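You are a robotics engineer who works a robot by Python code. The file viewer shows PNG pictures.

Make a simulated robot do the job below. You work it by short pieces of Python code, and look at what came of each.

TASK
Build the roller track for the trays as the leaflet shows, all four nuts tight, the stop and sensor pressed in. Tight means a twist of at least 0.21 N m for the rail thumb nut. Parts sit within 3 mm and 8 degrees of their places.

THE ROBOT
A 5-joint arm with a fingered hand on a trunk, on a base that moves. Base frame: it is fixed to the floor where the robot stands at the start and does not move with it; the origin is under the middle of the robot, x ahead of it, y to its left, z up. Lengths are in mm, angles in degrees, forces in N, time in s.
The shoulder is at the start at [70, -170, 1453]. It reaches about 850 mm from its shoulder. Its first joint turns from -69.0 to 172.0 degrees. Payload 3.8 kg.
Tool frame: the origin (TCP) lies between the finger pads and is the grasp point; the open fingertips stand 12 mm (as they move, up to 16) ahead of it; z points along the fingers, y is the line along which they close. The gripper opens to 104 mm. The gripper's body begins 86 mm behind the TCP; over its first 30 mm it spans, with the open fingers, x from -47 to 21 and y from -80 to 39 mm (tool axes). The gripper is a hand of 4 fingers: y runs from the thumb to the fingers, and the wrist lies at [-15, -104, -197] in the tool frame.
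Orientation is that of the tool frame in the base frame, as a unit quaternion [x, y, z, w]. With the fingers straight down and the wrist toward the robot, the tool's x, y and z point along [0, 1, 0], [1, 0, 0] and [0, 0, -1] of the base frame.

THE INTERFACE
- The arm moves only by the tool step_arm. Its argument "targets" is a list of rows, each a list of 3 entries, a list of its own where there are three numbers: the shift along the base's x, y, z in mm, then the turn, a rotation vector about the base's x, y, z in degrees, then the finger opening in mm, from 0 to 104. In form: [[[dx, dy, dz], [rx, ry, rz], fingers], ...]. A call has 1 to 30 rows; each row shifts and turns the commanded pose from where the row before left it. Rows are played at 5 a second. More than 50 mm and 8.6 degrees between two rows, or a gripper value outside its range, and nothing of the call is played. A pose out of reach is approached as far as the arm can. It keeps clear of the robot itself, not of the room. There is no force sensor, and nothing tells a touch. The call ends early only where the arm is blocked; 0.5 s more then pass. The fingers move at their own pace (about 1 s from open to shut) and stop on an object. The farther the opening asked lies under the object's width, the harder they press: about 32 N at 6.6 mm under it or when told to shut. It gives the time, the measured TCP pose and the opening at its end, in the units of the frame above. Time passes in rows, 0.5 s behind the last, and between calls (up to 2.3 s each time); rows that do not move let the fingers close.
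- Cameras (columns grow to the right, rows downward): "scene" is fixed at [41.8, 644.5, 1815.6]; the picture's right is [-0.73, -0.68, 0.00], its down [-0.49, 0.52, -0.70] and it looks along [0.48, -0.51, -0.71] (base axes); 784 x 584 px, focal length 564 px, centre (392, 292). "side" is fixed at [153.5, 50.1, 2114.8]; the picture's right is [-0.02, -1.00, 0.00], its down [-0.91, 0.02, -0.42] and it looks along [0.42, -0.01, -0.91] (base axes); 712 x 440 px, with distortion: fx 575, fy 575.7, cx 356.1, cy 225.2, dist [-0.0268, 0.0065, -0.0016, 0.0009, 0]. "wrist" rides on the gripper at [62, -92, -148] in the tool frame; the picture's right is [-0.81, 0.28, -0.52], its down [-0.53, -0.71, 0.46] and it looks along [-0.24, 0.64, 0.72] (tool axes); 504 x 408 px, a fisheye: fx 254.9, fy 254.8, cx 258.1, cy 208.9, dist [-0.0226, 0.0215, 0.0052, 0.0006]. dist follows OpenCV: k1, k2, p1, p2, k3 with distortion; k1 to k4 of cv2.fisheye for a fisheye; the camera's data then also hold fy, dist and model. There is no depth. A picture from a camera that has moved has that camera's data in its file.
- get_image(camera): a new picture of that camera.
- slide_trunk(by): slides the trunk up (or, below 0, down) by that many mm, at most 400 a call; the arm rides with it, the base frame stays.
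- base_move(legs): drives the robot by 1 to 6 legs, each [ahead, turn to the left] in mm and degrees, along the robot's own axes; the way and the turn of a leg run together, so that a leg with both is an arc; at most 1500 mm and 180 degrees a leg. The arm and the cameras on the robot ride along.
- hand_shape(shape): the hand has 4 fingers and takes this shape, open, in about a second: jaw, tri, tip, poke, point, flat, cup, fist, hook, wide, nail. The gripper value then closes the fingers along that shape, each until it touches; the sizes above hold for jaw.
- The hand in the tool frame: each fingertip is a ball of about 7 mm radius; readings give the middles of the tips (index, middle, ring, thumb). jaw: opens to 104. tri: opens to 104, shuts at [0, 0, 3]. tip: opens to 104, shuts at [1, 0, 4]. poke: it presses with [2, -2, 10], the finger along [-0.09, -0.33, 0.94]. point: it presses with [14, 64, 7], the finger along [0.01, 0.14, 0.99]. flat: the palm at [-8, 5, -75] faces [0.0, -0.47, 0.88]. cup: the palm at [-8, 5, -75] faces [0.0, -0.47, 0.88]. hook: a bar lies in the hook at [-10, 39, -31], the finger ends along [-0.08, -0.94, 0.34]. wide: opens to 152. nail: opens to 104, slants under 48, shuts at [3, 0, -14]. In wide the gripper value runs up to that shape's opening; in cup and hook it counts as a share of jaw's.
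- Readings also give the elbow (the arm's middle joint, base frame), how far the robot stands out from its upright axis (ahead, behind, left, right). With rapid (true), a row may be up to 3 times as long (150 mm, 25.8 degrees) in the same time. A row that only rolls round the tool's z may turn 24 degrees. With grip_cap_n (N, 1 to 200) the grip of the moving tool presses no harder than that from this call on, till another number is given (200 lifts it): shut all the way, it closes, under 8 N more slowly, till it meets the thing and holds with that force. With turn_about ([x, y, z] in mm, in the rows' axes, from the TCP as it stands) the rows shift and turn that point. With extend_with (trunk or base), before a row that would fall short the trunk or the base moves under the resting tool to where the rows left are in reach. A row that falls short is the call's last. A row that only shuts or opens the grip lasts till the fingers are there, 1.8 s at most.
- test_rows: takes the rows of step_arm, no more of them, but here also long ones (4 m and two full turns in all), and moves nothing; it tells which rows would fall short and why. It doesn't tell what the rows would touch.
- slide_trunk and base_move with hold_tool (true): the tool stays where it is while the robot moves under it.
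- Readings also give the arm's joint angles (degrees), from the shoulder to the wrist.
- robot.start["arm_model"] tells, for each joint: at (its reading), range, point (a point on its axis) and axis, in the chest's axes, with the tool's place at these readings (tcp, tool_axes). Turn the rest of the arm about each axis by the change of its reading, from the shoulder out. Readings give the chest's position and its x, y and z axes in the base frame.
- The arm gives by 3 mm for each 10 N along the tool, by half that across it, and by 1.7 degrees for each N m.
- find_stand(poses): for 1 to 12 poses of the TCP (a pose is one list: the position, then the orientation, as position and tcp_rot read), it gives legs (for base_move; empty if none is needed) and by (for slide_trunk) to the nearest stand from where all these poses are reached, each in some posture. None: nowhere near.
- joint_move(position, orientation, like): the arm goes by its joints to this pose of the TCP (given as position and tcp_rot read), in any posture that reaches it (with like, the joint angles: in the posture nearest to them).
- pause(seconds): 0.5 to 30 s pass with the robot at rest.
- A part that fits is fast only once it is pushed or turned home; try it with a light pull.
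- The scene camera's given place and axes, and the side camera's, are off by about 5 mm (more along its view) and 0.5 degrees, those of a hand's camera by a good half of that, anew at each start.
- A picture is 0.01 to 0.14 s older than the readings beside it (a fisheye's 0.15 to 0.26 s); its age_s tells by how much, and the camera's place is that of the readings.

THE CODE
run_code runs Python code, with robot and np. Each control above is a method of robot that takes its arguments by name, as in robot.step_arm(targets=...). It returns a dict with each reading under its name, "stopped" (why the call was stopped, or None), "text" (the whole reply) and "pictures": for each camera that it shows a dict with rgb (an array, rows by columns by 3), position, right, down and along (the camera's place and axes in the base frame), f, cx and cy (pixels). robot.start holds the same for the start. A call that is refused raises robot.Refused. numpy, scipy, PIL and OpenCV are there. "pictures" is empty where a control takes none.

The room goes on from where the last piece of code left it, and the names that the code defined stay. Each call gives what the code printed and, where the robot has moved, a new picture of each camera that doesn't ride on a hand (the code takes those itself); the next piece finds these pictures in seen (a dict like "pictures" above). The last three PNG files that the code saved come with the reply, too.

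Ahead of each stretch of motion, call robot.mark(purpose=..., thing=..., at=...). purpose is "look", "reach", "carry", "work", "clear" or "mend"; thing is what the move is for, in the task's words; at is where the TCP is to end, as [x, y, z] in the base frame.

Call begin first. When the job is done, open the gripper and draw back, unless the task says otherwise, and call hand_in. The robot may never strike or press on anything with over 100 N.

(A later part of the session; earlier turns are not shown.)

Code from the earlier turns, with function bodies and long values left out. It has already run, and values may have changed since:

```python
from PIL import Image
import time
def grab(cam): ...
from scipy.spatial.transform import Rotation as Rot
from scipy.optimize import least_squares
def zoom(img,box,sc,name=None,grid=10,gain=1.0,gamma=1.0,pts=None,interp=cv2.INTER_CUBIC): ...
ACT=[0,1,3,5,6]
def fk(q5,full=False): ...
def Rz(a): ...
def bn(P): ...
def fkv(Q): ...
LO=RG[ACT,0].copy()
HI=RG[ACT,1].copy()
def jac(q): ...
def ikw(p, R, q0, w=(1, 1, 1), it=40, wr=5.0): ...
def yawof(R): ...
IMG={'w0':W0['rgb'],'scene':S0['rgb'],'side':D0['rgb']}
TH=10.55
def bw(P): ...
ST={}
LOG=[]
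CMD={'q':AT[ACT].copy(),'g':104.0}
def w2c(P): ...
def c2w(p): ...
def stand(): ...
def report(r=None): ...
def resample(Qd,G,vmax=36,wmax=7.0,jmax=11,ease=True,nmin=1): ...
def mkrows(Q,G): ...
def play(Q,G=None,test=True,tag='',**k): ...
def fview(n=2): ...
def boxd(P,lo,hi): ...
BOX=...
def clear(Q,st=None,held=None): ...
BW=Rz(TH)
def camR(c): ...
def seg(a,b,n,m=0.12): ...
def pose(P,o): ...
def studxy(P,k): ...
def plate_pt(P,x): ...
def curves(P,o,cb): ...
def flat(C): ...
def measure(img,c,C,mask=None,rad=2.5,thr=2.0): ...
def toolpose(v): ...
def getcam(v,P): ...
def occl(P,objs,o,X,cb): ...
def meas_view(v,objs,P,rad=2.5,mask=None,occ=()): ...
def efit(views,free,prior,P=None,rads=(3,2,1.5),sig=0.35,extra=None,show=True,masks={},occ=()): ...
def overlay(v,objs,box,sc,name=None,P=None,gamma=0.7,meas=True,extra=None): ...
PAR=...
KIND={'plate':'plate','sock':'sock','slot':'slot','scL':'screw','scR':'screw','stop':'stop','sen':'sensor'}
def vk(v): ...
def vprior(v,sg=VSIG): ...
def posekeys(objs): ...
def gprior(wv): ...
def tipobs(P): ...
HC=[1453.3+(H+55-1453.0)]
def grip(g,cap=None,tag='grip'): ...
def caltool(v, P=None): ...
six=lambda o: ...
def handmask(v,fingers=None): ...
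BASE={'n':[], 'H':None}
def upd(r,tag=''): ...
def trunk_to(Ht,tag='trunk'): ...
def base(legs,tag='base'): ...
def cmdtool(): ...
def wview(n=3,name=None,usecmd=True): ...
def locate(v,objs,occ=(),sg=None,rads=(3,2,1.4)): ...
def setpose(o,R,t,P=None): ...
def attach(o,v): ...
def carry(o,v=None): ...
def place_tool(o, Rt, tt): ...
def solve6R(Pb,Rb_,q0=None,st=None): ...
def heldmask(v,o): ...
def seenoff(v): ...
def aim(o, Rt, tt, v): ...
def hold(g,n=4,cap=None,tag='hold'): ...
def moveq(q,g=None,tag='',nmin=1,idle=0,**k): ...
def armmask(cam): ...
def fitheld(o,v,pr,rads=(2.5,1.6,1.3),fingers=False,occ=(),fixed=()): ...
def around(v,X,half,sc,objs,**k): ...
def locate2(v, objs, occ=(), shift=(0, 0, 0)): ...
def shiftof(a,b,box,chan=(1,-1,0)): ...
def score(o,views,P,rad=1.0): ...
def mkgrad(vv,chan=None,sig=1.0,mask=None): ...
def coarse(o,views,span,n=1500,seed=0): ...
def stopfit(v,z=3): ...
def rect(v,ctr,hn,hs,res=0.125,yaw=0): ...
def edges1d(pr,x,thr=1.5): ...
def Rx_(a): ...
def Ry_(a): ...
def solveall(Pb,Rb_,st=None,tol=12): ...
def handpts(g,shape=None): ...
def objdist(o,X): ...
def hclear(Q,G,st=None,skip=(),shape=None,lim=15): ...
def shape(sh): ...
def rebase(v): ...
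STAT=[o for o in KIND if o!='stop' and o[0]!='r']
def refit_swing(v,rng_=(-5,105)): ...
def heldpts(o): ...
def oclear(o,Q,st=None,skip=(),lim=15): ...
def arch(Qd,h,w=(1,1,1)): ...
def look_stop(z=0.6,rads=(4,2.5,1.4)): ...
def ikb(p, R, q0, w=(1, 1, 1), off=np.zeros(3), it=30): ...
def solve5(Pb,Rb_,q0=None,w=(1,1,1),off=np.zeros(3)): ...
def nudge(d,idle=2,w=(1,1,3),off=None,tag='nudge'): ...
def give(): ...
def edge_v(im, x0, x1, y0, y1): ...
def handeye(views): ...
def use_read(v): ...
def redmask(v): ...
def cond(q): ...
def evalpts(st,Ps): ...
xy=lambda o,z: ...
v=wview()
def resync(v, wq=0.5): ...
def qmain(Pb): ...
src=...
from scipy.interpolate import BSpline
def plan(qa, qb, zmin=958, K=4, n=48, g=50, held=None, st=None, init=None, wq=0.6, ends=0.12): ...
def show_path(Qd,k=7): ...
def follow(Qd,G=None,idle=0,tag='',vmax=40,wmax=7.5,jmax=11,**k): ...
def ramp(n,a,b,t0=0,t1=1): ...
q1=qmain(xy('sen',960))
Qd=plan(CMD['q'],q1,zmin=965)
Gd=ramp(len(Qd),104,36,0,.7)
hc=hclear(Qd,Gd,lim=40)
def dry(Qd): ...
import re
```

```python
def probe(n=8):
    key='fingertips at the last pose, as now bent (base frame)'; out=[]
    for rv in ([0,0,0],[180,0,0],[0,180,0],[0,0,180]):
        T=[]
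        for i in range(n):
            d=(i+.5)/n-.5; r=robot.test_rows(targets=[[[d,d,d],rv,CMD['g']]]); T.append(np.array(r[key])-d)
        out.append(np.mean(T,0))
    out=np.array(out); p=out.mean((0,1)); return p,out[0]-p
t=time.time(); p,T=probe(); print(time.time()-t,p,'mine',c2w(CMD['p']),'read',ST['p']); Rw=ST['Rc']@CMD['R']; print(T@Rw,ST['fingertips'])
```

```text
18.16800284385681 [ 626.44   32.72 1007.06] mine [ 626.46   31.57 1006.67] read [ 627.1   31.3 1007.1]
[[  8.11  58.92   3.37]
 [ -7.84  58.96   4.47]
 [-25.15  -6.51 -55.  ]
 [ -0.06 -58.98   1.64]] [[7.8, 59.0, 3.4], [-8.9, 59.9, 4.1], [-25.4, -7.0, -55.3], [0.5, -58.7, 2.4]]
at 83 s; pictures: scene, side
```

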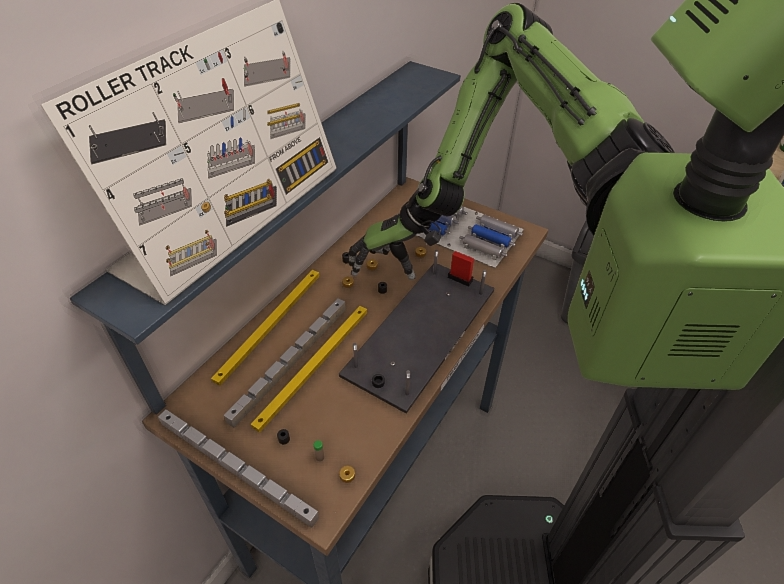

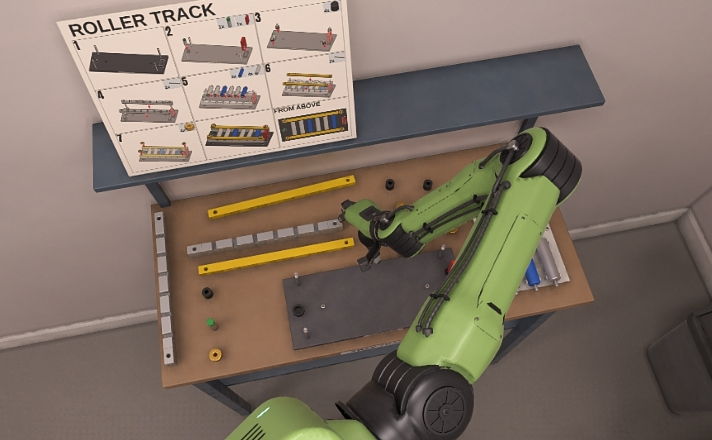

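```python
CMD['p']=w2c(p); CMD['q']=ikw(CMD['p'],CMD['R'],CMD['q'])[0]
LO[1]=-11.
def play(Q,G=None,test=True,tag='',**k):
    Q=np.atleast_2d(Q)
    if G is None: G=CMD['g']
    G=np.broadcast_to(np.array(G,float),(len(Q),)); nc=int(np.ceil(len(Q)/30)); cut=np.linspace(0,len(Q),nc+1).round().astype(int)
    for i,j in zip(cut[:-1],cut[1:]):
        rows=mkrows(Q[i:j],G[i:j])
        if test:
            tx=robot.test_rows(targets=rows)['text']
            if not tx.startswith('every row'): print('TEST:',tx[:330]); raise RuntimeError('short')
        r=robot.step_arm(targets=rows,**k)
        CMD['q']=Q[j-1].copy(); CMD['p'],CMD['R']=fk(CMD['q']); CMD['g']=float(G[j-1])
        upd(r,tag); report(r)
        if r.get('stopped'): print(r['text']); raise RuntimeError('stopped')
    return r
def tilt():
    M=np.array(ST['chest axes']); return float(-(M[2,:2]-[0.0002,-0.0002])@ST['Rc'][:2,0]*1e3)
def report(r=None):
    pw=c2w(CMD['p']); Rw=ST['Rc']@CMD['R']
    if r is not None and r.get('stopped'): print('STOPPED:',r['stopped'])
    print('t',ST['clock'],'stand',stand().round(1),'tcp',bn(ST['p']).round(1),'yaw %.1f'%(yawof(ST['R'])-TH),'grip',ST['grip_width'],'| r-c',bn(ST['p']-pw).round(1),'dq',(ST['q']-CMD['q']).round(1),'flex %.1f'%tilt())
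base([[0,39.3-stand()[2]]])
q1=qmain(xy('sen',960)); print(q1,qmain(xy('sen',900))); Qd=plan(CMD['q'],q1,zmin=965); Gd=ramp(len(Qd),104,36,0,.7); show_path(Qd,7)
hc=hclear(Qd,Gd,lim=40); print(hc,clear(Qd)); assert min(list(hc.values())+[40])>12
follow(Qd,Gd,idle=1,tag='over sensor')
v=wview(); fview(); STAT=[o for o in KIND if o not in('stop','sen') and o[0]!='r']; locate(v,STAT,occ=['stop','sen'])
efit({v:['sen']},['sen.x','sen.y'],{'sen.x':1,'sen.y':1},show=2)
overlay(v,['sen','sp1','n1','sock','stNL','stFL'],(60,150,360,400),4,'a.png',meas=False)
```

```text
t 84.2 stand [  92.1   36.3   39.5 1400. ] tcp [ 634.8   -2.5 1006.8] yaw 31.8 grip 102.0 | r-c [ 2.8 -0.9 -0.3] dq [-0.4  0.7 -0.4  0.6  0.7] flex -0.7
[  2.89  -6.94 112.08 -78.57 -11.55] [  0.49  -6.27 102.44 -66.4  -10.44]
[[632, -2, 1007], [609, 1, 1010], [586, 27, 1004], [571, 72, 994], [558, 133, 984], [549, 199, 976], [535, 264, 960]]
{} {'shelf': 76}
t 85.4 stand [  92.6   35.3   39.5 1400. ] tcp [ 608.7    0.5 1010.2] yaw 32.8 grip 85.1 | r-c [  73.3 -262.5   50.2] dq [-48.   90.1  15.7  36.7 100.1] flex -0.4
w40 n {'sp1': 12, 'y1': 5, 'y2': 14, 'g1': 13, 'g2': 11} 
   seen tcp [535.61 263.   960.55] seen-cmd [0.24 0.02 0.55] [-0.03 -0.04  0.02] sd [0.39 0.38 0.58 0.07 0.07 0.05]
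fit n=15 med|r|=0.76 sen.x=533.84(0.21) sen.y=263.98(0.22)
at 85 s; pictures: scene, side, a.png
```

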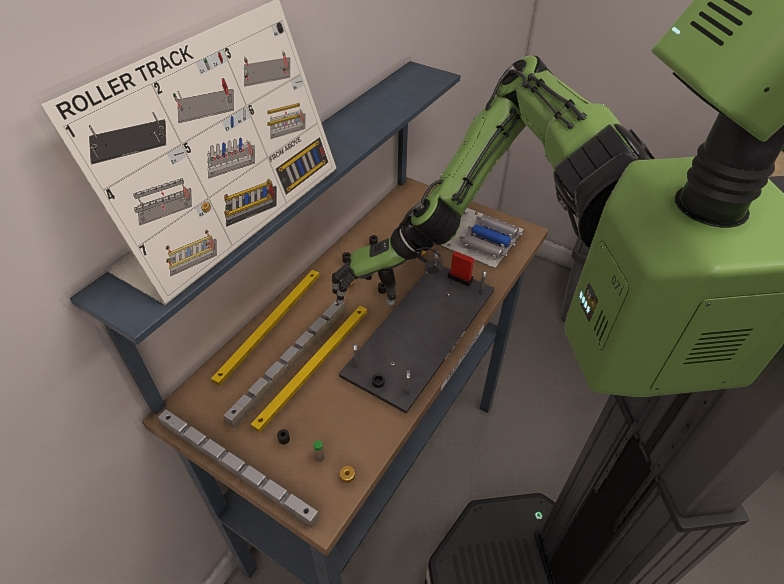

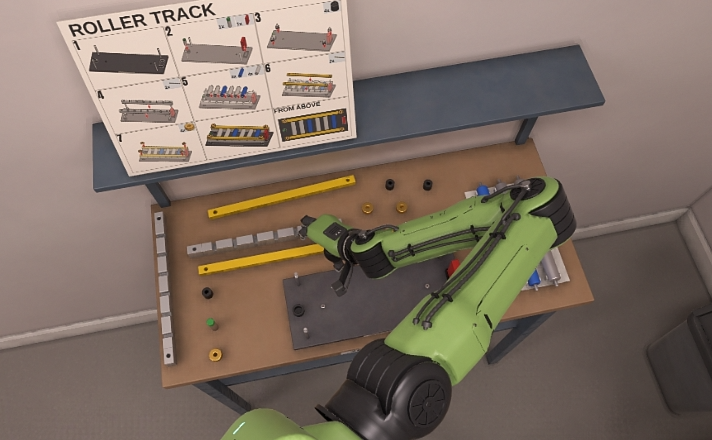

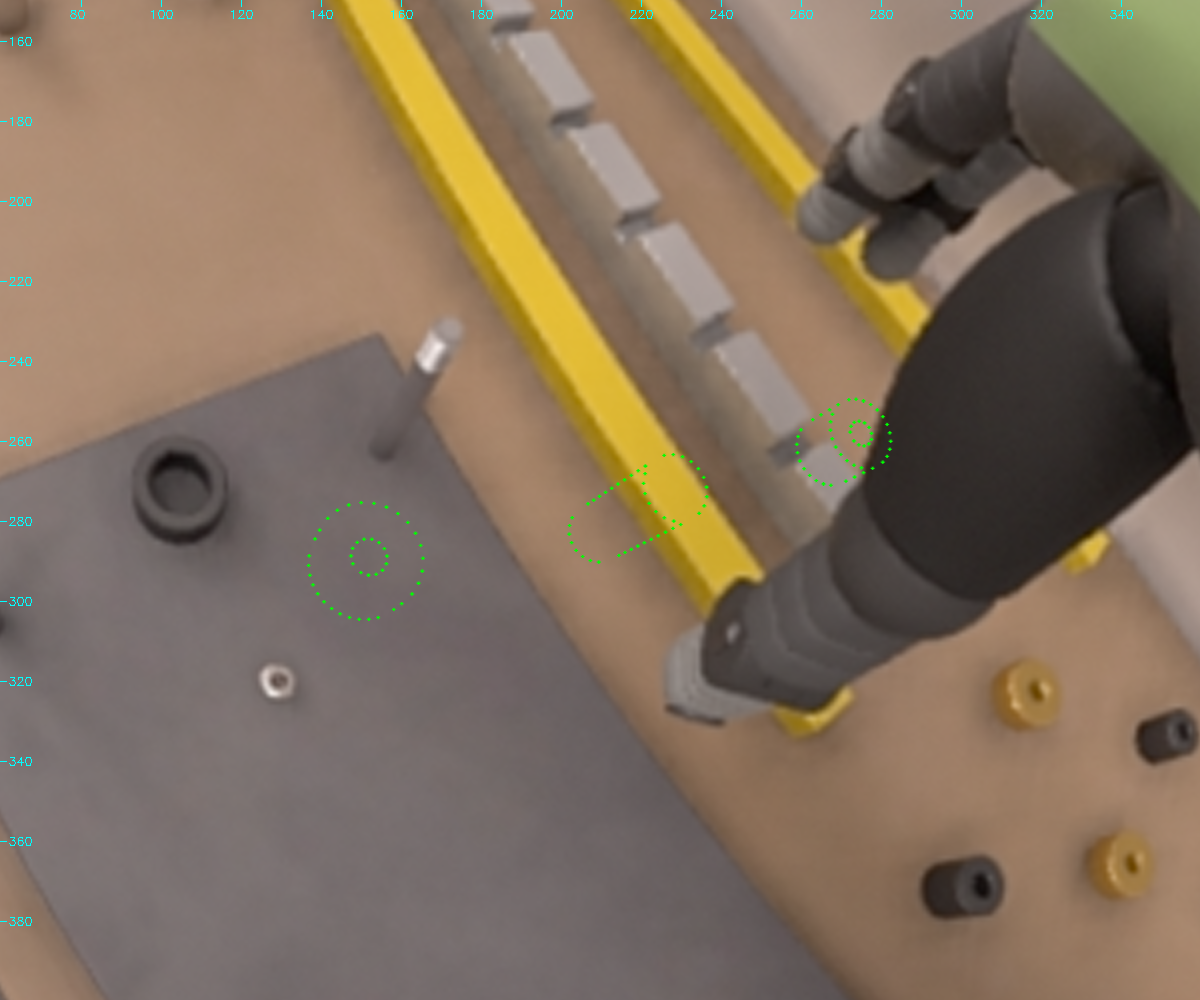

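```python
PAR['sen.x'],PAR['sen.y']=534.86,263.92
r=robot.test_rows(targets=[[[0,0,0],[0,0,0],85]]); print(r['text'])
print({k:v for k,v in ST.items() if k in('position','joint angles','tcp_rot','grip_width')})
Q,Gp=resample(Qd,Gd,vmax=40,wmax=7.5,jmax=11); print(np.c_[Q,Gp,fkv(Q)[0]][:6]); print(w2c(ST['p']),fk(ST['q'])[0])
p,T=probe(4); print(p,w2c(p))
```

```text
every row is in reach
fingertips at the last pose, as now bent (base frame): [[627.0, 149.0, 1014.0], [639.0, 137.0, 1013.0], [605.0, 82.0, 1064.0], [562.0, 77.0, 1001.0]]
{'position': [598.3, 111.9, 1010.2], 'tcp_rot': [0.395, 0.916, 0.062, 0.02], 'grip_width': 85.1, 'joint angles': [-45.1, 83.2, 0.0, 127.8, 0.0, -41.9, 88.5]}
[[ -52.45  102.14  123.58  -38.06  108.35  100.76  388.02 -370.28 -390.97]
 [ -48.3    91.68  126.17  -40.38   97.51   94.37  380.3  -363.13 -389.32]
 [ -44.4    81.2   128.3   -42.77   86.66   88.01  375.5  -352.95 -389.95]
 [ -40.63   70.77  130.    -45.28   75.81   81.64  373.67 -340.48 -392.05]
 [ -36.9    60.43  131.25  -47.97   64.96   75.19  374.74 -326.13 -395.11]
 [ -33.1    50.25  132.04  -50.88   54.12   68.59  378.7  -310.01 -398.83]]
[ 376.29 -354.85 -389.8 ] [ 376.59 -354.63 -389.77]
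[ 597.56  110.69 1011.06] [ 374.89 -355.07 -388.94]
at 85 s; pictures: scene, side
```

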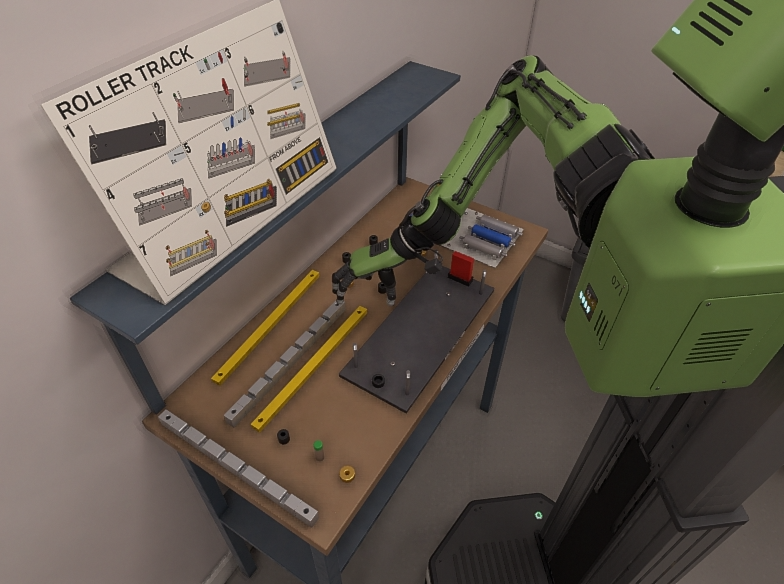

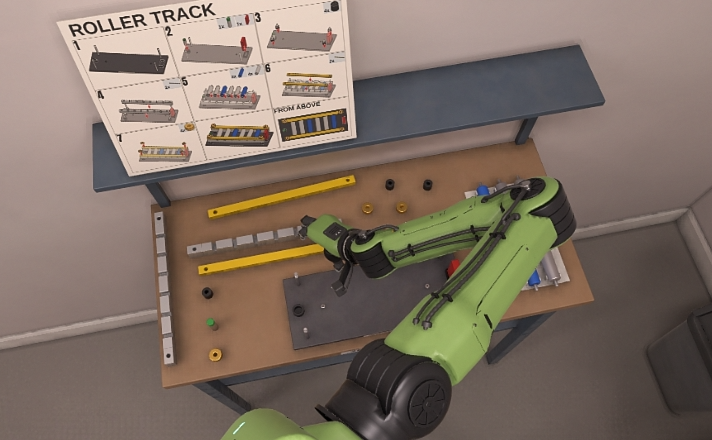

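```python
src=r'''
REP={}
def upd(r,tag=''):
    REP['last']=r
    for k in ['position','tcp_rot','grip_width','fingertips','joint angles','chest position','chest axes','robot x, y, heading','clock','shape','elbow','stands out','trunk travel left (down, up)']:
        if k in r: ST[k]=r[k]
    M=np.array(ST['chest axes'],float).T
    rec=(ST['chest position'][0],ST['chest position'][1],np.degrees(np.arctan2(M[1,0]-M[0,1],M[0,0]+M[1,1])))
    fresh=not BASE['n']; pw=c2w(CMD['p'])
    if fresh or (np.abs(np.array(rec[:2])-BASE['n'][-1][:2]).max()>0.45 and np.hypot(M[0,2],M[1,2])<0.001): BASE['n'].append(rec)
    m=np.mean(BASE['n'],0); ST['Rc']=Rz(m[2])
    if BASE.get('prior') is not None: m[:2]=(m[:2]*len(BASE['n'])+BASE['prior']*1.5)/(len(BASE['n'])+1.5)
    ST['pc']=np.array([m[0],m[1],HC[0]])
    if not fresh: CMD['p']=np.r_[w2c(pw)[:2],CMD['p'][2]]
    ST['q']=np.array(ST['joint angles'])[ACT]; ST['p']=np.array(ST['position'],float); ST['R']=Rot.from_quat(ST['tcp_rot']).as_matrix()
    LOG.append((tag,dict(ST),CMD['q'].copy()))
    return r
def sync(fromread=False):
    p,T=probe(4); d=p-c2w(CMD['p'])
    if fromread: CMD['q']=ST['q']-[.1,.05,.15,-.05,.1]; CMD['R']=fk(CMD['q'])[1]
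    CMD['p']=w2c(p); print('sync',d.round(1),'off sheet',(CMD['p']-fk(CMD['q'])[0]).round(1))
def base(legs,tag='base'):
    inplace=all(a==0 for a,b in legs); pr=ST['pc'][:2].copy()
    r=robot.base_move(legs=[[float(a),float(b)] for a,b in legs]); BASE['n']=[]; BASE['prior']=pr if inplace else None; upd(r,tag)
    if r.get('stopped'): print(r['text']); raise RuntimeError('stopped')
    sync(); report(r); return r
def play(Q,G=None,test=True,tag='',**k):
    Q=np.atleast_2d(Q)
    if G is None: G=CMD['g']
    G=np.broadcast_to(np.array(G,float),(len(Q),)); nc=int(np.ceil(len(Q)/30)); cut=np.linspace(0,len(Q),nc+1).round().astype(int)
    for i,j in zip(cut[:-1],cut[1:]):
        rows=mkrows(Q[i:j],G[i:j])
        if test:
            tx=robot.test_rows(targets=rows)['text']
            if not tx.startswith('every row'): print('TEST:',tx[:330]); raise RuntimeError('short')
        r=robot.step_arm(targets=rows,**k)
        CMD['q']=Q[j-1].copy(); CMD['p'],CMD['R']=fk(CMD['q']); CMD['g']=float(G[j-1])
        upd(r,tag); report(r)
        odd=[l for l in r['text'].split('\n') if l.split(':')[0] not in KNOWN]
        if odd: print('NOTE',odd)
        if r.get('stopped') or any('short' in l for l in odd) or np.abs(ST['q']-CMD['q']).max()>6:
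            i_=np.argmin(np.abs(Q[i:j]-ST['q']).max(1)); CMD['g']=float(G[i:j][i_]); sync(True); raise RuntimeError('ended early at row %d'%(i_+1))
    return r
KNOWN=['clock','position','tcp_rot','grip_width','shape','fingertips','joint angles','elbow',"joints allow a turn about the tool's z of",'trunk travel left (down, up)','robot x, y, heading','stands out','chest position','chest axes']
def softness(Qd):
    out=[]
    for q in Qd:
        p,R,Jp,Jr=jac(q); out.append(np.linalg.svd(np.vstack([Jp,Jr*2.0]),compute_uv=False)[-1])
    return np.array(out)
def resample(Qd,G,vmax=36,wmax=7.0,jmax=11,ease=True,nmin=1):
    Qd=np.array(Qd,float); p,R,_,_=fkv(Qd)
    dp=np.linalg.norm(np.diff(p,axis=0),axis=1); dr=np.degrees(Rot.from_matrix(R[1:]@np.swapaxes(R[:-1],1,2)).magnitude()); dj=np.abs(np.diff(Qd,axis=0)).max(1)
    eff=np.hypot(dp,2*dr)/np.maximum(dj,1e-6); jm=np.clip(jmax*eff/3.0,5.0,jmax)   # slower where the joints swing far for little motion
    c=np.r_[0,np.cumsum(np.maximum(np.maximum(dp/vmax,dr/wmax),dj/jm)+1e-9)]
    L=c[-1]
    n=max(nmin,int(np.ceil(L+(1.2 if ease and L>1.5 else 0))))
    w=np.ones(n)
    if ease and n>=4: w[0]=0.5; w[-1]=0.35; w[-2]=0.8
    while L/w.sum()>1.1: w=np.r_[w[:1],1,w[1:]]
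    t=np.cumsum(w)/w.sum()*L
    Q=np.stack([np.interp(t,c,Qd[:,i]) for i in range(5)],1)
    return Q,np.interp(t,c,G) if G is not None else None
'''
exec(src); open('lib5.py','w').write(src)
BASE['prior']=bw((92.9,34.7,0))[:2]; CMD['g']=88.; CMD['q']=ST['q'].copy(); CMD['p'],CMD['R']=fk(CMD['q']); upd({}); sync(True)
q1=qmain(xy('sen',960)); Qd=plan(CMD['q'],q1,zmin=965); Gd=ramp(len(Qd),88,36,0,.7)
hc=hclear(Qd,Gd,lim=40); print(hc,clear(Qd),softness(Qd[::6]).round(2)); assert min(list(hc.values())+[40])>12
follow(Qd,Gd,idle=1,tag='over sensor')
v=wview(); fview(); locate(v,STAT,occ=['stop','sen'])
efit({v:['sen']},['sen.x','sen.y'],{'sen.x':1,'sen.y':1},show=2)
overlay(v,['sen','sp1','n1','sock','stNL','stFL'],(100,170,340,380),4,'a.png',meas=False)
```

```text
sync [-0.8 -1.6  0.8] off sheet [-1.   0.9  1.9]
{} {} [0.48 0.54 0.63 0.76 0.9  1.04 1.14 1.23]
t 89.1 stand [  92.6   35.    39.5 1400. ] tcp [536.3 263.6 960.4] yaw 49.2 grip 34.3 | r-c [ 1.5 -0.4  0.4] dq [ 0.   0.   0.2 -0.   0.3] flex 0.1
w41 n {'plate': 4, 'sp1': 25, 'n1': 40, 'y1': 40, 'y2': 50, 'g1': 52, 'g2': 60} 
   seen tcp [535.77 264.15 960.6 ] seen-cmd [0.91 0.23 0.6 ] [ 0.17  0.05 -0.1 ] sd [0.23 0.24 0.19 0.05 0.05 0.02]
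Traceback (most recent call last):
  File "code78", line 71, in <module>
    efit({v:['sen']},['sen.x','sen.y'],{'sen.x':1,'sen.y':1},show=2)
    ~~~~^^^^^^^^^^^^^^^^^^^^^^^^^^^^^^^^^^^^^^^^^^^^^^^^^^^^^^^^^^^^
ValueError: need at least one array to concatenate
at 89 s; pictures: scene, side
```

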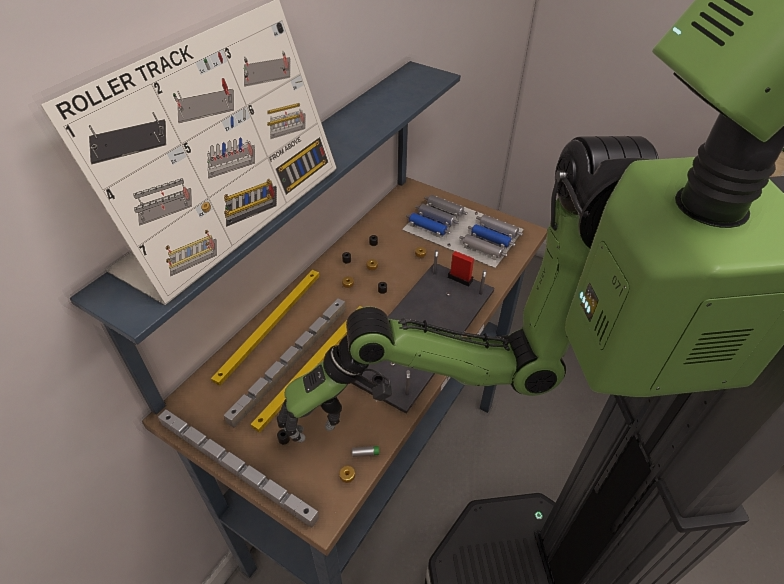

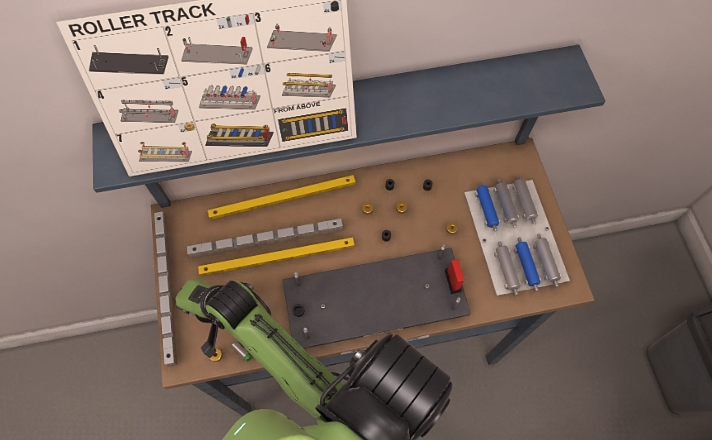

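```python
print(REP['last']['text'])
Q,Gp=resample(Qd,Gd,vmax=40,wmax=7.5,jmax=11); pp,RR,EE,WW=fkv(Q)
for q,g,p_,R_,E_ in zip(Q,Gp,pp,RR,EE): print(q.round(),round(g),bn(c2w(p_)).round(),(BW.T@ST['Rc']@R_)[:,2].round(2),'elbow',bn(c2w(E_)).round())
overlay(v,['sen','sp1','n1','plate'],(0,120,360,408),4,'a.png',meas=False)
Image.fromarray(np.hstack([zoom(IMG['scene_40'],(260,400,400,500),5,gamma=.7,grid=20),zoom(IMG['scene_now'],(260,400,400,500),5,gamma=.7,grid=20)])).save('b.png')
```

```text
clock: 89.1
position: [479.0, 357.3, 960.4]
tcp_rot: [0.261, 0.965, 0.002, 0.0]
grip_width: 34.3
shape: tri
fingertips: [[8.4, 24.6, 3.7], [-9.3, 24.6, 4.2], [-25.4, -7.0, -55.3], [0.0, -25.4, 3.3]]
joint angles: [3.0, -7.1, 0.0, 112.2, 0.0, -78.6, -11.6]
elbow: [258.5, 59.1, 1065.3]
joints allow a turn about the tool's z of: [0.0, 0.0]
trunk travel left (down, up): [-853.0, 87.0]
robot x, y, heading: [81.1, 55.0, 49.8]
stands out: [551.0, 272.0, 309.0, 309.0]
chest position: [84.0, 51.2, 1400.1]
chest axes: [[0.6427, 0.7661, 0.0001], [-0.7661, 0.6427, 0.0002], [0.0, -0.0002, 1.0]]
[-44.  81. 128. -42.  86.] 87 [ 607.    1. 1009.] [ 0.11  0.09 -0.99] elbow [ 454. -321. 1340.]
[-43.  76. 129. -44.  81.] 84 [ 603.    4. 1008.] [ 0.13  0.1  -0.99] elbow [ 438. -327. 1320.]
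[-41.  71. 130. -45.  76.] 81 [ 598.    8. 1007.] [ 0.15  0.1  -0.98] elbow [ 421. -330. 1298.]
[-39.  66. 130. -46.  71.] 79 [ 594.   13. 1005.] [ 0.17  0.11 -0.98] elbow [ 404. -331. 1276.]
[-37.  61. 131. -47.  66.] 76 [ 590.   19. 1004.] [ 0.19  0.11 -0.98] elbow [ 385. -329. 1253.]
[-35.  56. 131. -49.  60.] 73 [ 586.   27. 1002.] [ 0.21  0.12 -0.97] elbow [ 366. -323. 1228.]
[-33.  50. 132. -50.  54.] 69 [ 581.   36. 1000.] [ 0.22  0.12 -0.97] elbow [ 347. -312. 1201.]
[-31.  44. 132. -52.  47.] 66 [577.  48. 997.] [ 0.24  0.11 -0.97] elbow [ 326. -296. 1174.]
[-28.  37. 132. -55.  39.] 61 [573.  62. 994.] [ 0.24  0.11 -0.96] elbow [ 306. -273. 1147.]
[-25.  29. 132. -58.  31.] 56 [568.  80. 991.] [ 0.24  0.1  -0.97] elbow [ 286. -241. 1119.]
[-20.  21. 131. -62.  21.] 49 [563. 107. 987.] [ 0.23  0.08 -0.97] elbow [ 267. -194. 1091.]
[-14.  11. 128. -66.  10.] 41 [556. 144. 982.] [ 0.19  0.07 -0.98] elbow [ 255. -136. 1070.]
[ -9.   4. 125. -71.   1.] 36 [551. 183. 979.] [ 0.14  0.05 -0.99] elbow [ 252.  -82. 1061.]
[ -3.  -2. 120. -75.  -6.] 36 [545. 222. 974.] [ 0.08  0.04 -1.  ] elbow [ 256.  -34. 1060.]
[  1.  -6. 115. -78. -10.] 36 [538. 252. 965.] [ 0.03  0.01 -1.  ] elbow [ 261.   -1. 1063.]
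[  3.  -7. 112. -79. -12.] 36 [535. 264. 960.] [-0.  0. -1.] elbow [ 264.   11. 1065.]
at 89 s; pictures: a.png, b.png
```

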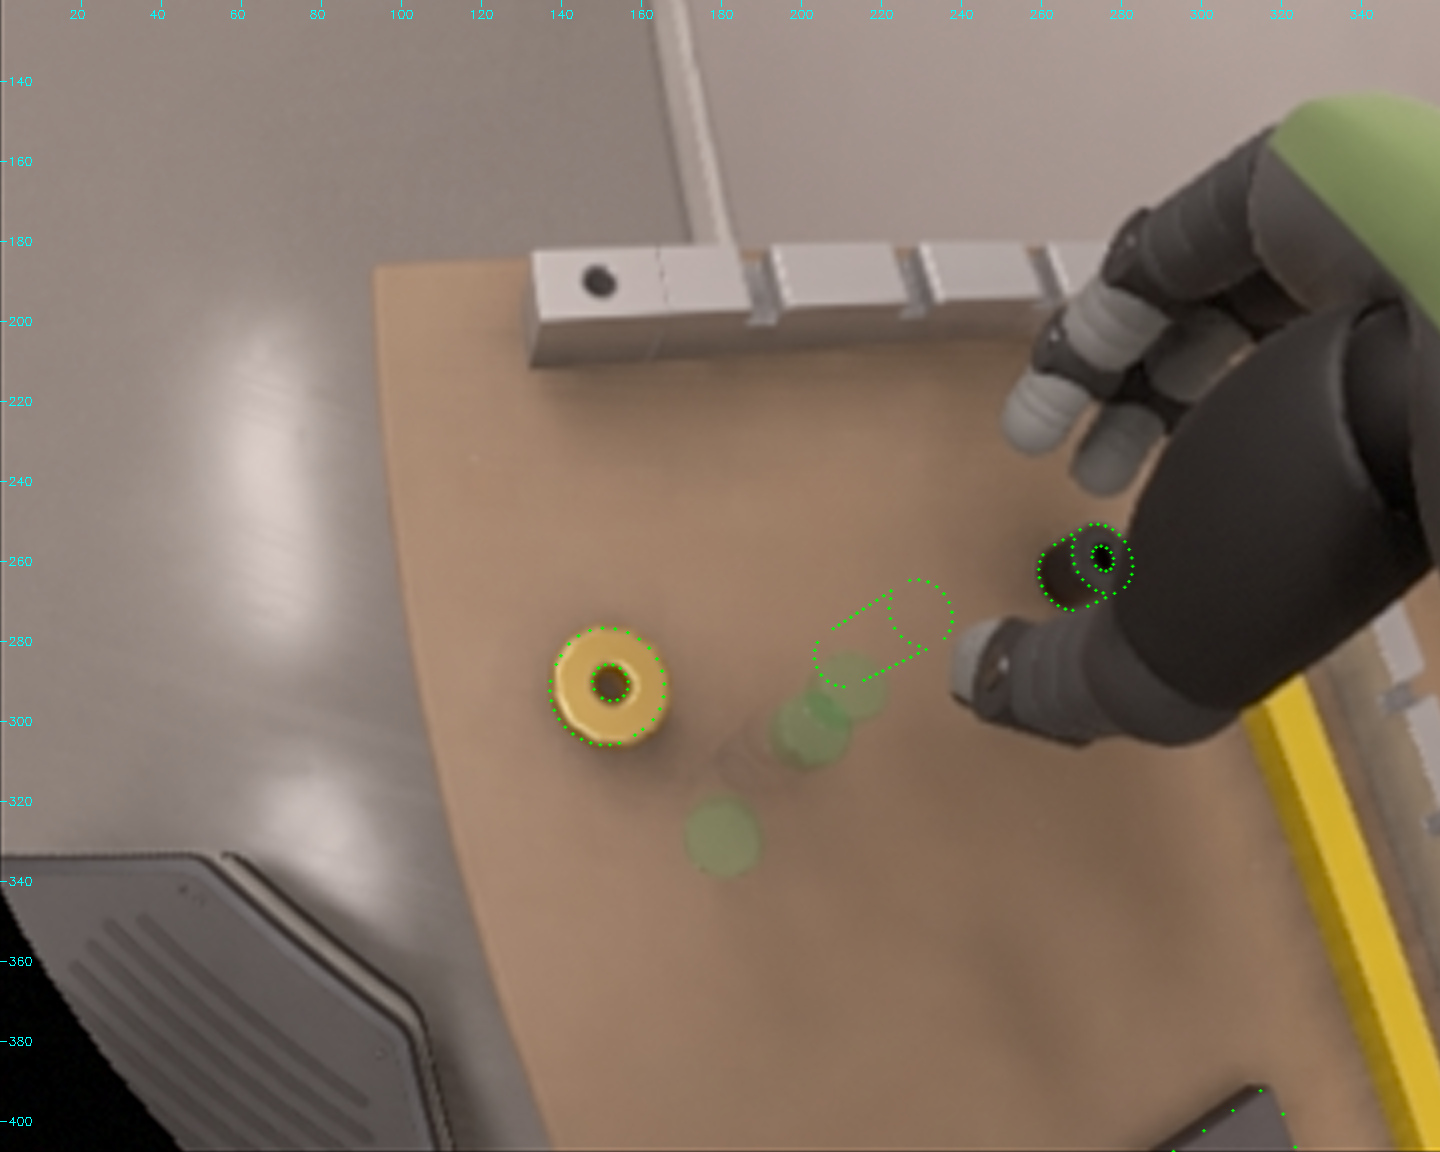

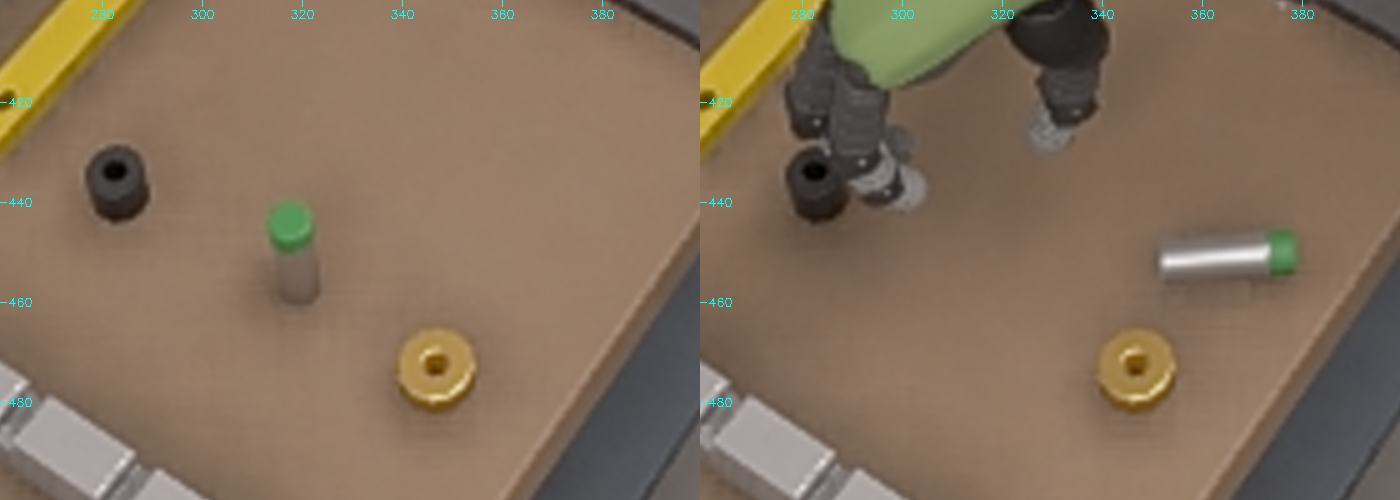

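```python
for i in range(2):
    p_,r=grab('scene'); print(r['text'],p_['age_s']); 
    if i==0: a_=p_['rgb']
pw,_=grab('wrist'); pd,_=grab('side')
Image.fromarray(np.hstack([zoom(a_,(300,390,420,510),5,gamma=.7,grid=20),zoom(pd['rgb'],(190,290,310,410),5,gamma=.7,grid=20),zoom(pw['rgb'],(40,208,240,408),3,gamma=.7,grid=20)])).save('a.png')
```

```text
taken 0.063
taken 0.063
at 89 s; pictures: a.png
```

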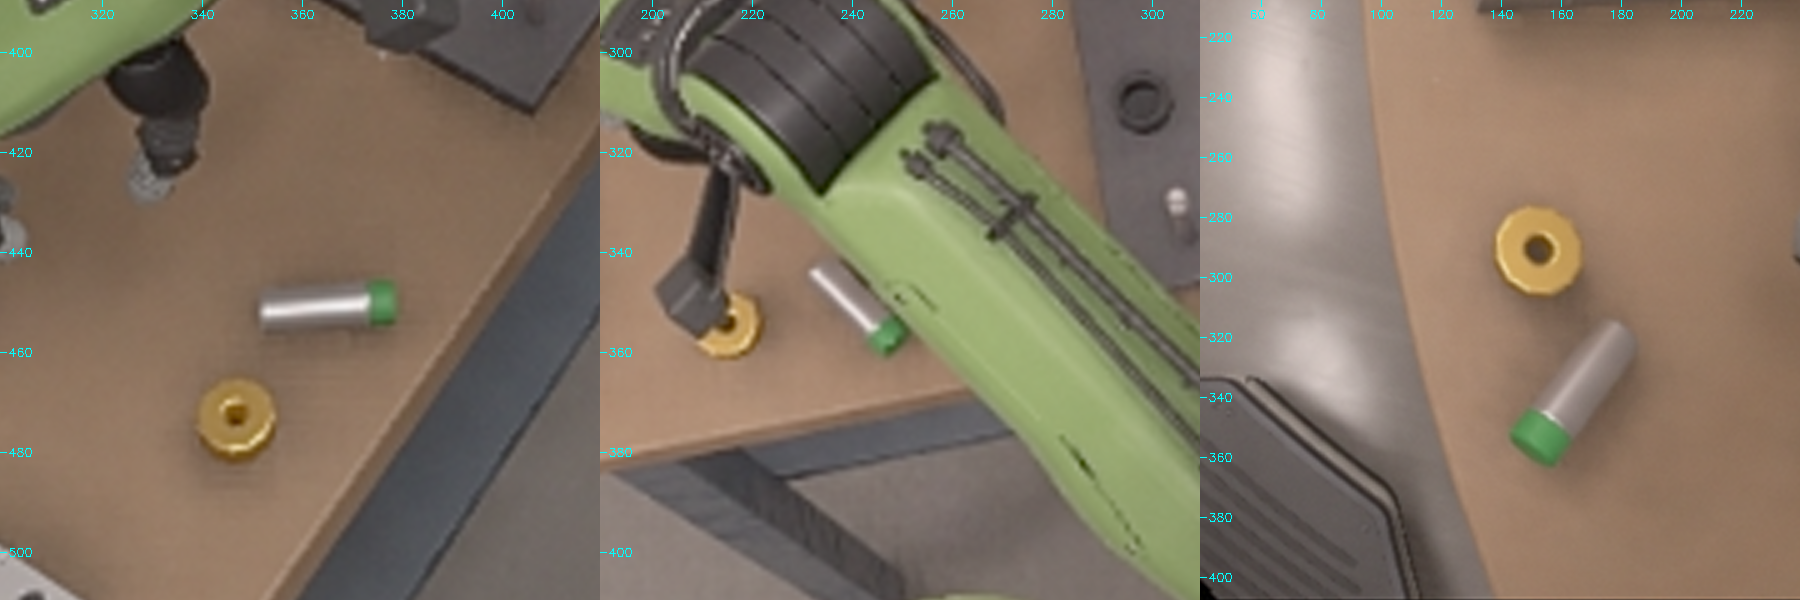

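```python
import time
import inspect,types
L=[]
for k,f in list(globals().items()):
    if isinstance(f,types.FunctionType) and f.__globals__ is globals():
        L.append(k+str(inspect.signature(f)))
print('; '.join(L))
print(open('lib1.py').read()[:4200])
```

```text
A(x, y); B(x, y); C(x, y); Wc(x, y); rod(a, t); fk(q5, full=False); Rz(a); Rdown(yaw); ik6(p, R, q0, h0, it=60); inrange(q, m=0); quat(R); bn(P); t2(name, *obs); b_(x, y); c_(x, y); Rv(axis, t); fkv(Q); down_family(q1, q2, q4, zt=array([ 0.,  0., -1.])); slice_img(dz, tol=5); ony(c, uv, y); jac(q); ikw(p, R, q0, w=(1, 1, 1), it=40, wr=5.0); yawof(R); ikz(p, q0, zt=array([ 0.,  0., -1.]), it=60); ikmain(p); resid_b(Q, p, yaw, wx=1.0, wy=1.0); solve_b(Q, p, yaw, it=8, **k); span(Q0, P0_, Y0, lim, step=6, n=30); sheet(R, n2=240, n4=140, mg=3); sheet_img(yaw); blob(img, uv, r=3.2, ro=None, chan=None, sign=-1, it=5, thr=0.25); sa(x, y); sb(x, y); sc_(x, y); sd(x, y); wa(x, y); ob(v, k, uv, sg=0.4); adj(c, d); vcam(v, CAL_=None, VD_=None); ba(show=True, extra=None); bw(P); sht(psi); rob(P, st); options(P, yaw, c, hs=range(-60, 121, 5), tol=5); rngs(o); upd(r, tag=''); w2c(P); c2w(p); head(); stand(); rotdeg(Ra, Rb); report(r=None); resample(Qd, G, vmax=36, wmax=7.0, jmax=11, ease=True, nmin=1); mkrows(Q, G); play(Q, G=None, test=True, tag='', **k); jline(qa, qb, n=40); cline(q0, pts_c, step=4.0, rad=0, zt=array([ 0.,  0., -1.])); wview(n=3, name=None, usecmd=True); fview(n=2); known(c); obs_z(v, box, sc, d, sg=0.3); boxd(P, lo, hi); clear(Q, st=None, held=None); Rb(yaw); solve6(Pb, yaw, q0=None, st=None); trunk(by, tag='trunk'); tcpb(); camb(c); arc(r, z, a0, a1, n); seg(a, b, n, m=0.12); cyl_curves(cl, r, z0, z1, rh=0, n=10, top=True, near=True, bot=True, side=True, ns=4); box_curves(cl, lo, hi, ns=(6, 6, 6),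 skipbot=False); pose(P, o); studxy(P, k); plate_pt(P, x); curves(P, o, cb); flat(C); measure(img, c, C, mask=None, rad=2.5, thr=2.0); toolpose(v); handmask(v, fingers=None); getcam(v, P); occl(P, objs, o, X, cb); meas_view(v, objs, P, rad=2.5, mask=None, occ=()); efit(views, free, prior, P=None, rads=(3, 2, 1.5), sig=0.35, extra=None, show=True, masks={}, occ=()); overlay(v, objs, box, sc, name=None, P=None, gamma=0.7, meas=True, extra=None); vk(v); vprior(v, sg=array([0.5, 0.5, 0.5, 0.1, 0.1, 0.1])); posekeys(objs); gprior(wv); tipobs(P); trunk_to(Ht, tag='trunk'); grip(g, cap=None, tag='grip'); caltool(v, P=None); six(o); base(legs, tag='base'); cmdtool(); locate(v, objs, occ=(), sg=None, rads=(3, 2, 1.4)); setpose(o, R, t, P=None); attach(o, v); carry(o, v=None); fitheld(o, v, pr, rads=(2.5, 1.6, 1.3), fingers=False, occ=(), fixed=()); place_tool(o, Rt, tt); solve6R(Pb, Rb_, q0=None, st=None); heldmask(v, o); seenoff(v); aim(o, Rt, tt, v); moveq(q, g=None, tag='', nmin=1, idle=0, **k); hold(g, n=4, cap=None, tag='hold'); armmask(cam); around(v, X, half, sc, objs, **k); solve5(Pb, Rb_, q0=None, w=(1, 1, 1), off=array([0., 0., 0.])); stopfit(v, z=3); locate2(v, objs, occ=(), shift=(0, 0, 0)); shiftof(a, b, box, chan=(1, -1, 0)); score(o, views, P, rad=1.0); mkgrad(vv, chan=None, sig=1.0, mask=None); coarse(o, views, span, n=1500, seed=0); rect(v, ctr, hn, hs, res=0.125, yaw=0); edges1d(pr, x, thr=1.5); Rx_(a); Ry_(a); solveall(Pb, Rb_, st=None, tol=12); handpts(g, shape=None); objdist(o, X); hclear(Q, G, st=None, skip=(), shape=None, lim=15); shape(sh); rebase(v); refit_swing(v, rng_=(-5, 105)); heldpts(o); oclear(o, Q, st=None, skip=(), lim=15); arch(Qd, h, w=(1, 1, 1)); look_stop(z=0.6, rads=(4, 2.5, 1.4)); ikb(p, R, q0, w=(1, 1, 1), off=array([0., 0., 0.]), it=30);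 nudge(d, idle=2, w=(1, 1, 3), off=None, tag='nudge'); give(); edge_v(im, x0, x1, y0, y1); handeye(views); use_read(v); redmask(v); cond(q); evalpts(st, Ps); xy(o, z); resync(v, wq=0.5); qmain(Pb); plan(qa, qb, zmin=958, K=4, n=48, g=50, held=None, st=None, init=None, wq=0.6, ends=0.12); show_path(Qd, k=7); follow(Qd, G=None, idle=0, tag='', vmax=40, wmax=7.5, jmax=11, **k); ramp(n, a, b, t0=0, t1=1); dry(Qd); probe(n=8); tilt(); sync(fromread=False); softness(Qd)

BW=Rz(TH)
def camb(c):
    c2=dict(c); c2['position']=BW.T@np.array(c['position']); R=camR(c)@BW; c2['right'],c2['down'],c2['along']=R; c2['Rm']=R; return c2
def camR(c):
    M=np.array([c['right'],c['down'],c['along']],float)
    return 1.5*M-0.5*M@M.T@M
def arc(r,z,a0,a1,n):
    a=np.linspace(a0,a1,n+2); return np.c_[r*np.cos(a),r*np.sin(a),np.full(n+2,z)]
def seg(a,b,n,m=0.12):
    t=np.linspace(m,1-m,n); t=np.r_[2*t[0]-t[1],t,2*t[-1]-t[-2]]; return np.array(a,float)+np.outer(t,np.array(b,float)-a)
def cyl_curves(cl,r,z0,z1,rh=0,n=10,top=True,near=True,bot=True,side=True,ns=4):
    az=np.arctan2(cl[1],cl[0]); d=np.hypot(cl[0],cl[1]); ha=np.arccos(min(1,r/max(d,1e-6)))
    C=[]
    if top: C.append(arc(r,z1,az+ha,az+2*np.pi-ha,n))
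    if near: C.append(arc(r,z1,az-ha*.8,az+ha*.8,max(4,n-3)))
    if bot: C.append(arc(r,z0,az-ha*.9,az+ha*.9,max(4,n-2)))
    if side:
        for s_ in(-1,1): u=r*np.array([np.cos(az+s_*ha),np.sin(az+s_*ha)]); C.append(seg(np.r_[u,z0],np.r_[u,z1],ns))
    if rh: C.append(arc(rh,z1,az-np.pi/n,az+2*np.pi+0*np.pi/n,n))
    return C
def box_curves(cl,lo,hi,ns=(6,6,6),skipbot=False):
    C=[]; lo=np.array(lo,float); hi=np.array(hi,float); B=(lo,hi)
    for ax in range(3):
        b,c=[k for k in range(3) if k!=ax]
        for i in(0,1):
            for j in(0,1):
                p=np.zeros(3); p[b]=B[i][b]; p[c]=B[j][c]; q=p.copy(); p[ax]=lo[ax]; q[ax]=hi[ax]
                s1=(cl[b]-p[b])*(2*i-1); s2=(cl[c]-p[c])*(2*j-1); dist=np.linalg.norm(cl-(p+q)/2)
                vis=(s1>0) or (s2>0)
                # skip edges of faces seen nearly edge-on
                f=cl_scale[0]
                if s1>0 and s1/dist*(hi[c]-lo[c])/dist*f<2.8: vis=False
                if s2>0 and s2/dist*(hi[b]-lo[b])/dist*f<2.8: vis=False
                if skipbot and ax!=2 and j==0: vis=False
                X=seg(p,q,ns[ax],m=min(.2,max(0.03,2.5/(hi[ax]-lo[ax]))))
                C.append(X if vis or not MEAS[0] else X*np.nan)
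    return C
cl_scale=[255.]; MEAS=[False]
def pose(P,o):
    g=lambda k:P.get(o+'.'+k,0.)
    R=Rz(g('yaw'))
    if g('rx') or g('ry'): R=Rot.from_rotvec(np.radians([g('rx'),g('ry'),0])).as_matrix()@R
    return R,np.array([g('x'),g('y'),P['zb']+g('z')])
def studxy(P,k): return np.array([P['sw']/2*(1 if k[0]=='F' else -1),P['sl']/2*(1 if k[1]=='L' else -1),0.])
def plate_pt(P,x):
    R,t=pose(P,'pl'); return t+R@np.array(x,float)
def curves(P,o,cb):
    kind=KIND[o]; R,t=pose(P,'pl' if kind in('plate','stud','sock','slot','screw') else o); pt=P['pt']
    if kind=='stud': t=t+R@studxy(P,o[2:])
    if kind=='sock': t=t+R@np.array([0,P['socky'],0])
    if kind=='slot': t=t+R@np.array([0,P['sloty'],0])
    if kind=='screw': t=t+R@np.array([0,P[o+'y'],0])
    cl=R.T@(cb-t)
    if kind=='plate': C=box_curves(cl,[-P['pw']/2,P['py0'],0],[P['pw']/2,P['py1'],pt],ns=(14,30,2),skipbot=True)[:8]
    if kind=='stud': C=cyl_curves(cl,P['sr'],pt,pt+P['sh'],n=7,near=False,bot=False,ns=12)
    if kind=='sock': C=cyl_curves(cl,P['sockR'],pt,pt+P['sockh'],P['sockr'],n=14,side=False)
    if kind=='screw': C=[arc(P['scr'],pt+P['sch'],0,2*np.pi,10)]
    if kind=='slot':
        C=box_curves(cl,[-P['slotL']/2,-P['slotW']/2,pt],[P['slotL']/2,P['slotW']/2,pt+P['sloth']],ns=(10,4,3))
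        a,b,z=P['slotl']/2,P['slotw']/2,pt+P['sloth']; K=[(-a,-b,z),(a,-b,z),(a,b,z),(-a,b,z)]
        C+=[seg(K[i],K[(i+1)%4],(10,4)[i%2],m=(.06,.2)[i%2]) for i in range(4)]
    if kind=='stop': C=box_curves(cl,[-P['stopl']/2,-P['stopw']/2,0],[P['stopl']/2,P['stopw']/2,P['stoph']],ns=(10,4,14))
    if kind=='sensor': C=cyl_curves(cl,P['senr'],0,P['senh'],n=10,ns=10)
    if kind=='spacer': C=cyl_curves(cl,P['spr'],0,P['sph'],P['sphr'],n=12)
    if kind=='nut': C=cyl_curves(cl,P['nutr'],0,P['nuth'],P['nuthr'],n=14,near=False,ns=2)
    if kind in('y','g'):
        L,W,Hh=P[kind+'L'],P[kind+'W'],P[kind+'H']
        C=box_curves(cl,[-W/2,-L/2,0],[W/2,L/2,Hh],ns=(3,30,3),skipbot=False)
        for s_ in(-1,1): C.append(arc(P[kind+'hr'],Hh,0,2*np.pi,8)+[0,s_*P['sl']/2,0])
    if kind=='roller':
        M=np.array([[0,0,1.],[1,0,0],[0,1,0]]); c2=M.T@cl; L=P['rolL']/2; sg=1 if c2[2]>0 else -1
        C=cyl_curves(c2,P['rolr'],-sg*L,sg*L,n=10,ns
at 89 s; pictures: none, as the robot has not moved
```

```python
v=wview(); fview(); print(v)
from PIL import Image
def save(a,name,sc=1):
    im=Image.fromarray(np.clip(a,0,255).astype(np.uint8)); 
    if sc!=1: im=im.resize((int(im.width*sc),int(im.height*sc)),Image.BICUBIC)
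    im.save(name)
save(IMG[v],'a.png',2); save(IMG['scene_now'],'b.png',1.5); save(IMG['side_now'],'c.png',1.5)
print({k:round(x,2) for k,x in PAR.items() if '.' not in k})
print(ST['q'],stand(),cmdtool(),LO,HI)
```

```text
w42
{'zb': 861.94, 'pt': 9.99, 'sw': 123.8, 'sl': 330.13, 'sr': 3.77, 'sh': 72.91, 'pw': 164.14, 'py0': -199.85, 'py1': 200.21, 'socky': 175.68, 'sockR': 12.77, 'sockr': 8.64, 'sockh': 13.81, 'sloty': -180.02, 'slotL': 56.6, 'slotW': 22.4, 'slotl': 50.4, 'slotw': 16.4, 'sloth': 13.6, 'scLy': 120.19, 'scRy': -119.91, 'scr': 4.43, 'sch': 4.53, 'stopl': 48.67, 'stopw': 14.73, 'stoph': 73.47, 'senr': 7.74, 'senh': 48.69, 'spr': 10.68, 'sph': 18.35, 'sphr': 3.83, 'nutr': 12.76, 'nuth': 14.08, 'nuthr': 4.23, 'yL': 363.98, 'yW': 20.39, 'yH': 12.7, 'yhr': 4.28, 'gL': 364.09, 'gW': 20.6, 'gH': 27.1, 'ghr': 4.04, 'rolL': 100, 'rolr': 12.5, 'axr': 4, 'axL': 128}
[  3.   -7.1 112.2 -78.6 -11.6] [  92.57   35.02   39.46 1400.  ] (array([534.86, 263.92, 960.  ]), array([[-0.76,  0.65,  0.  ],
       [ 0.65,  0.76, -0.  ],
       [-0.  , -0.  , -1.  ]])) [ -66.  -11.    2. -115. -172.] [170. 147. 144. 115. 172.]
at 89 s; pictures: a.png, b.png, c.png
```

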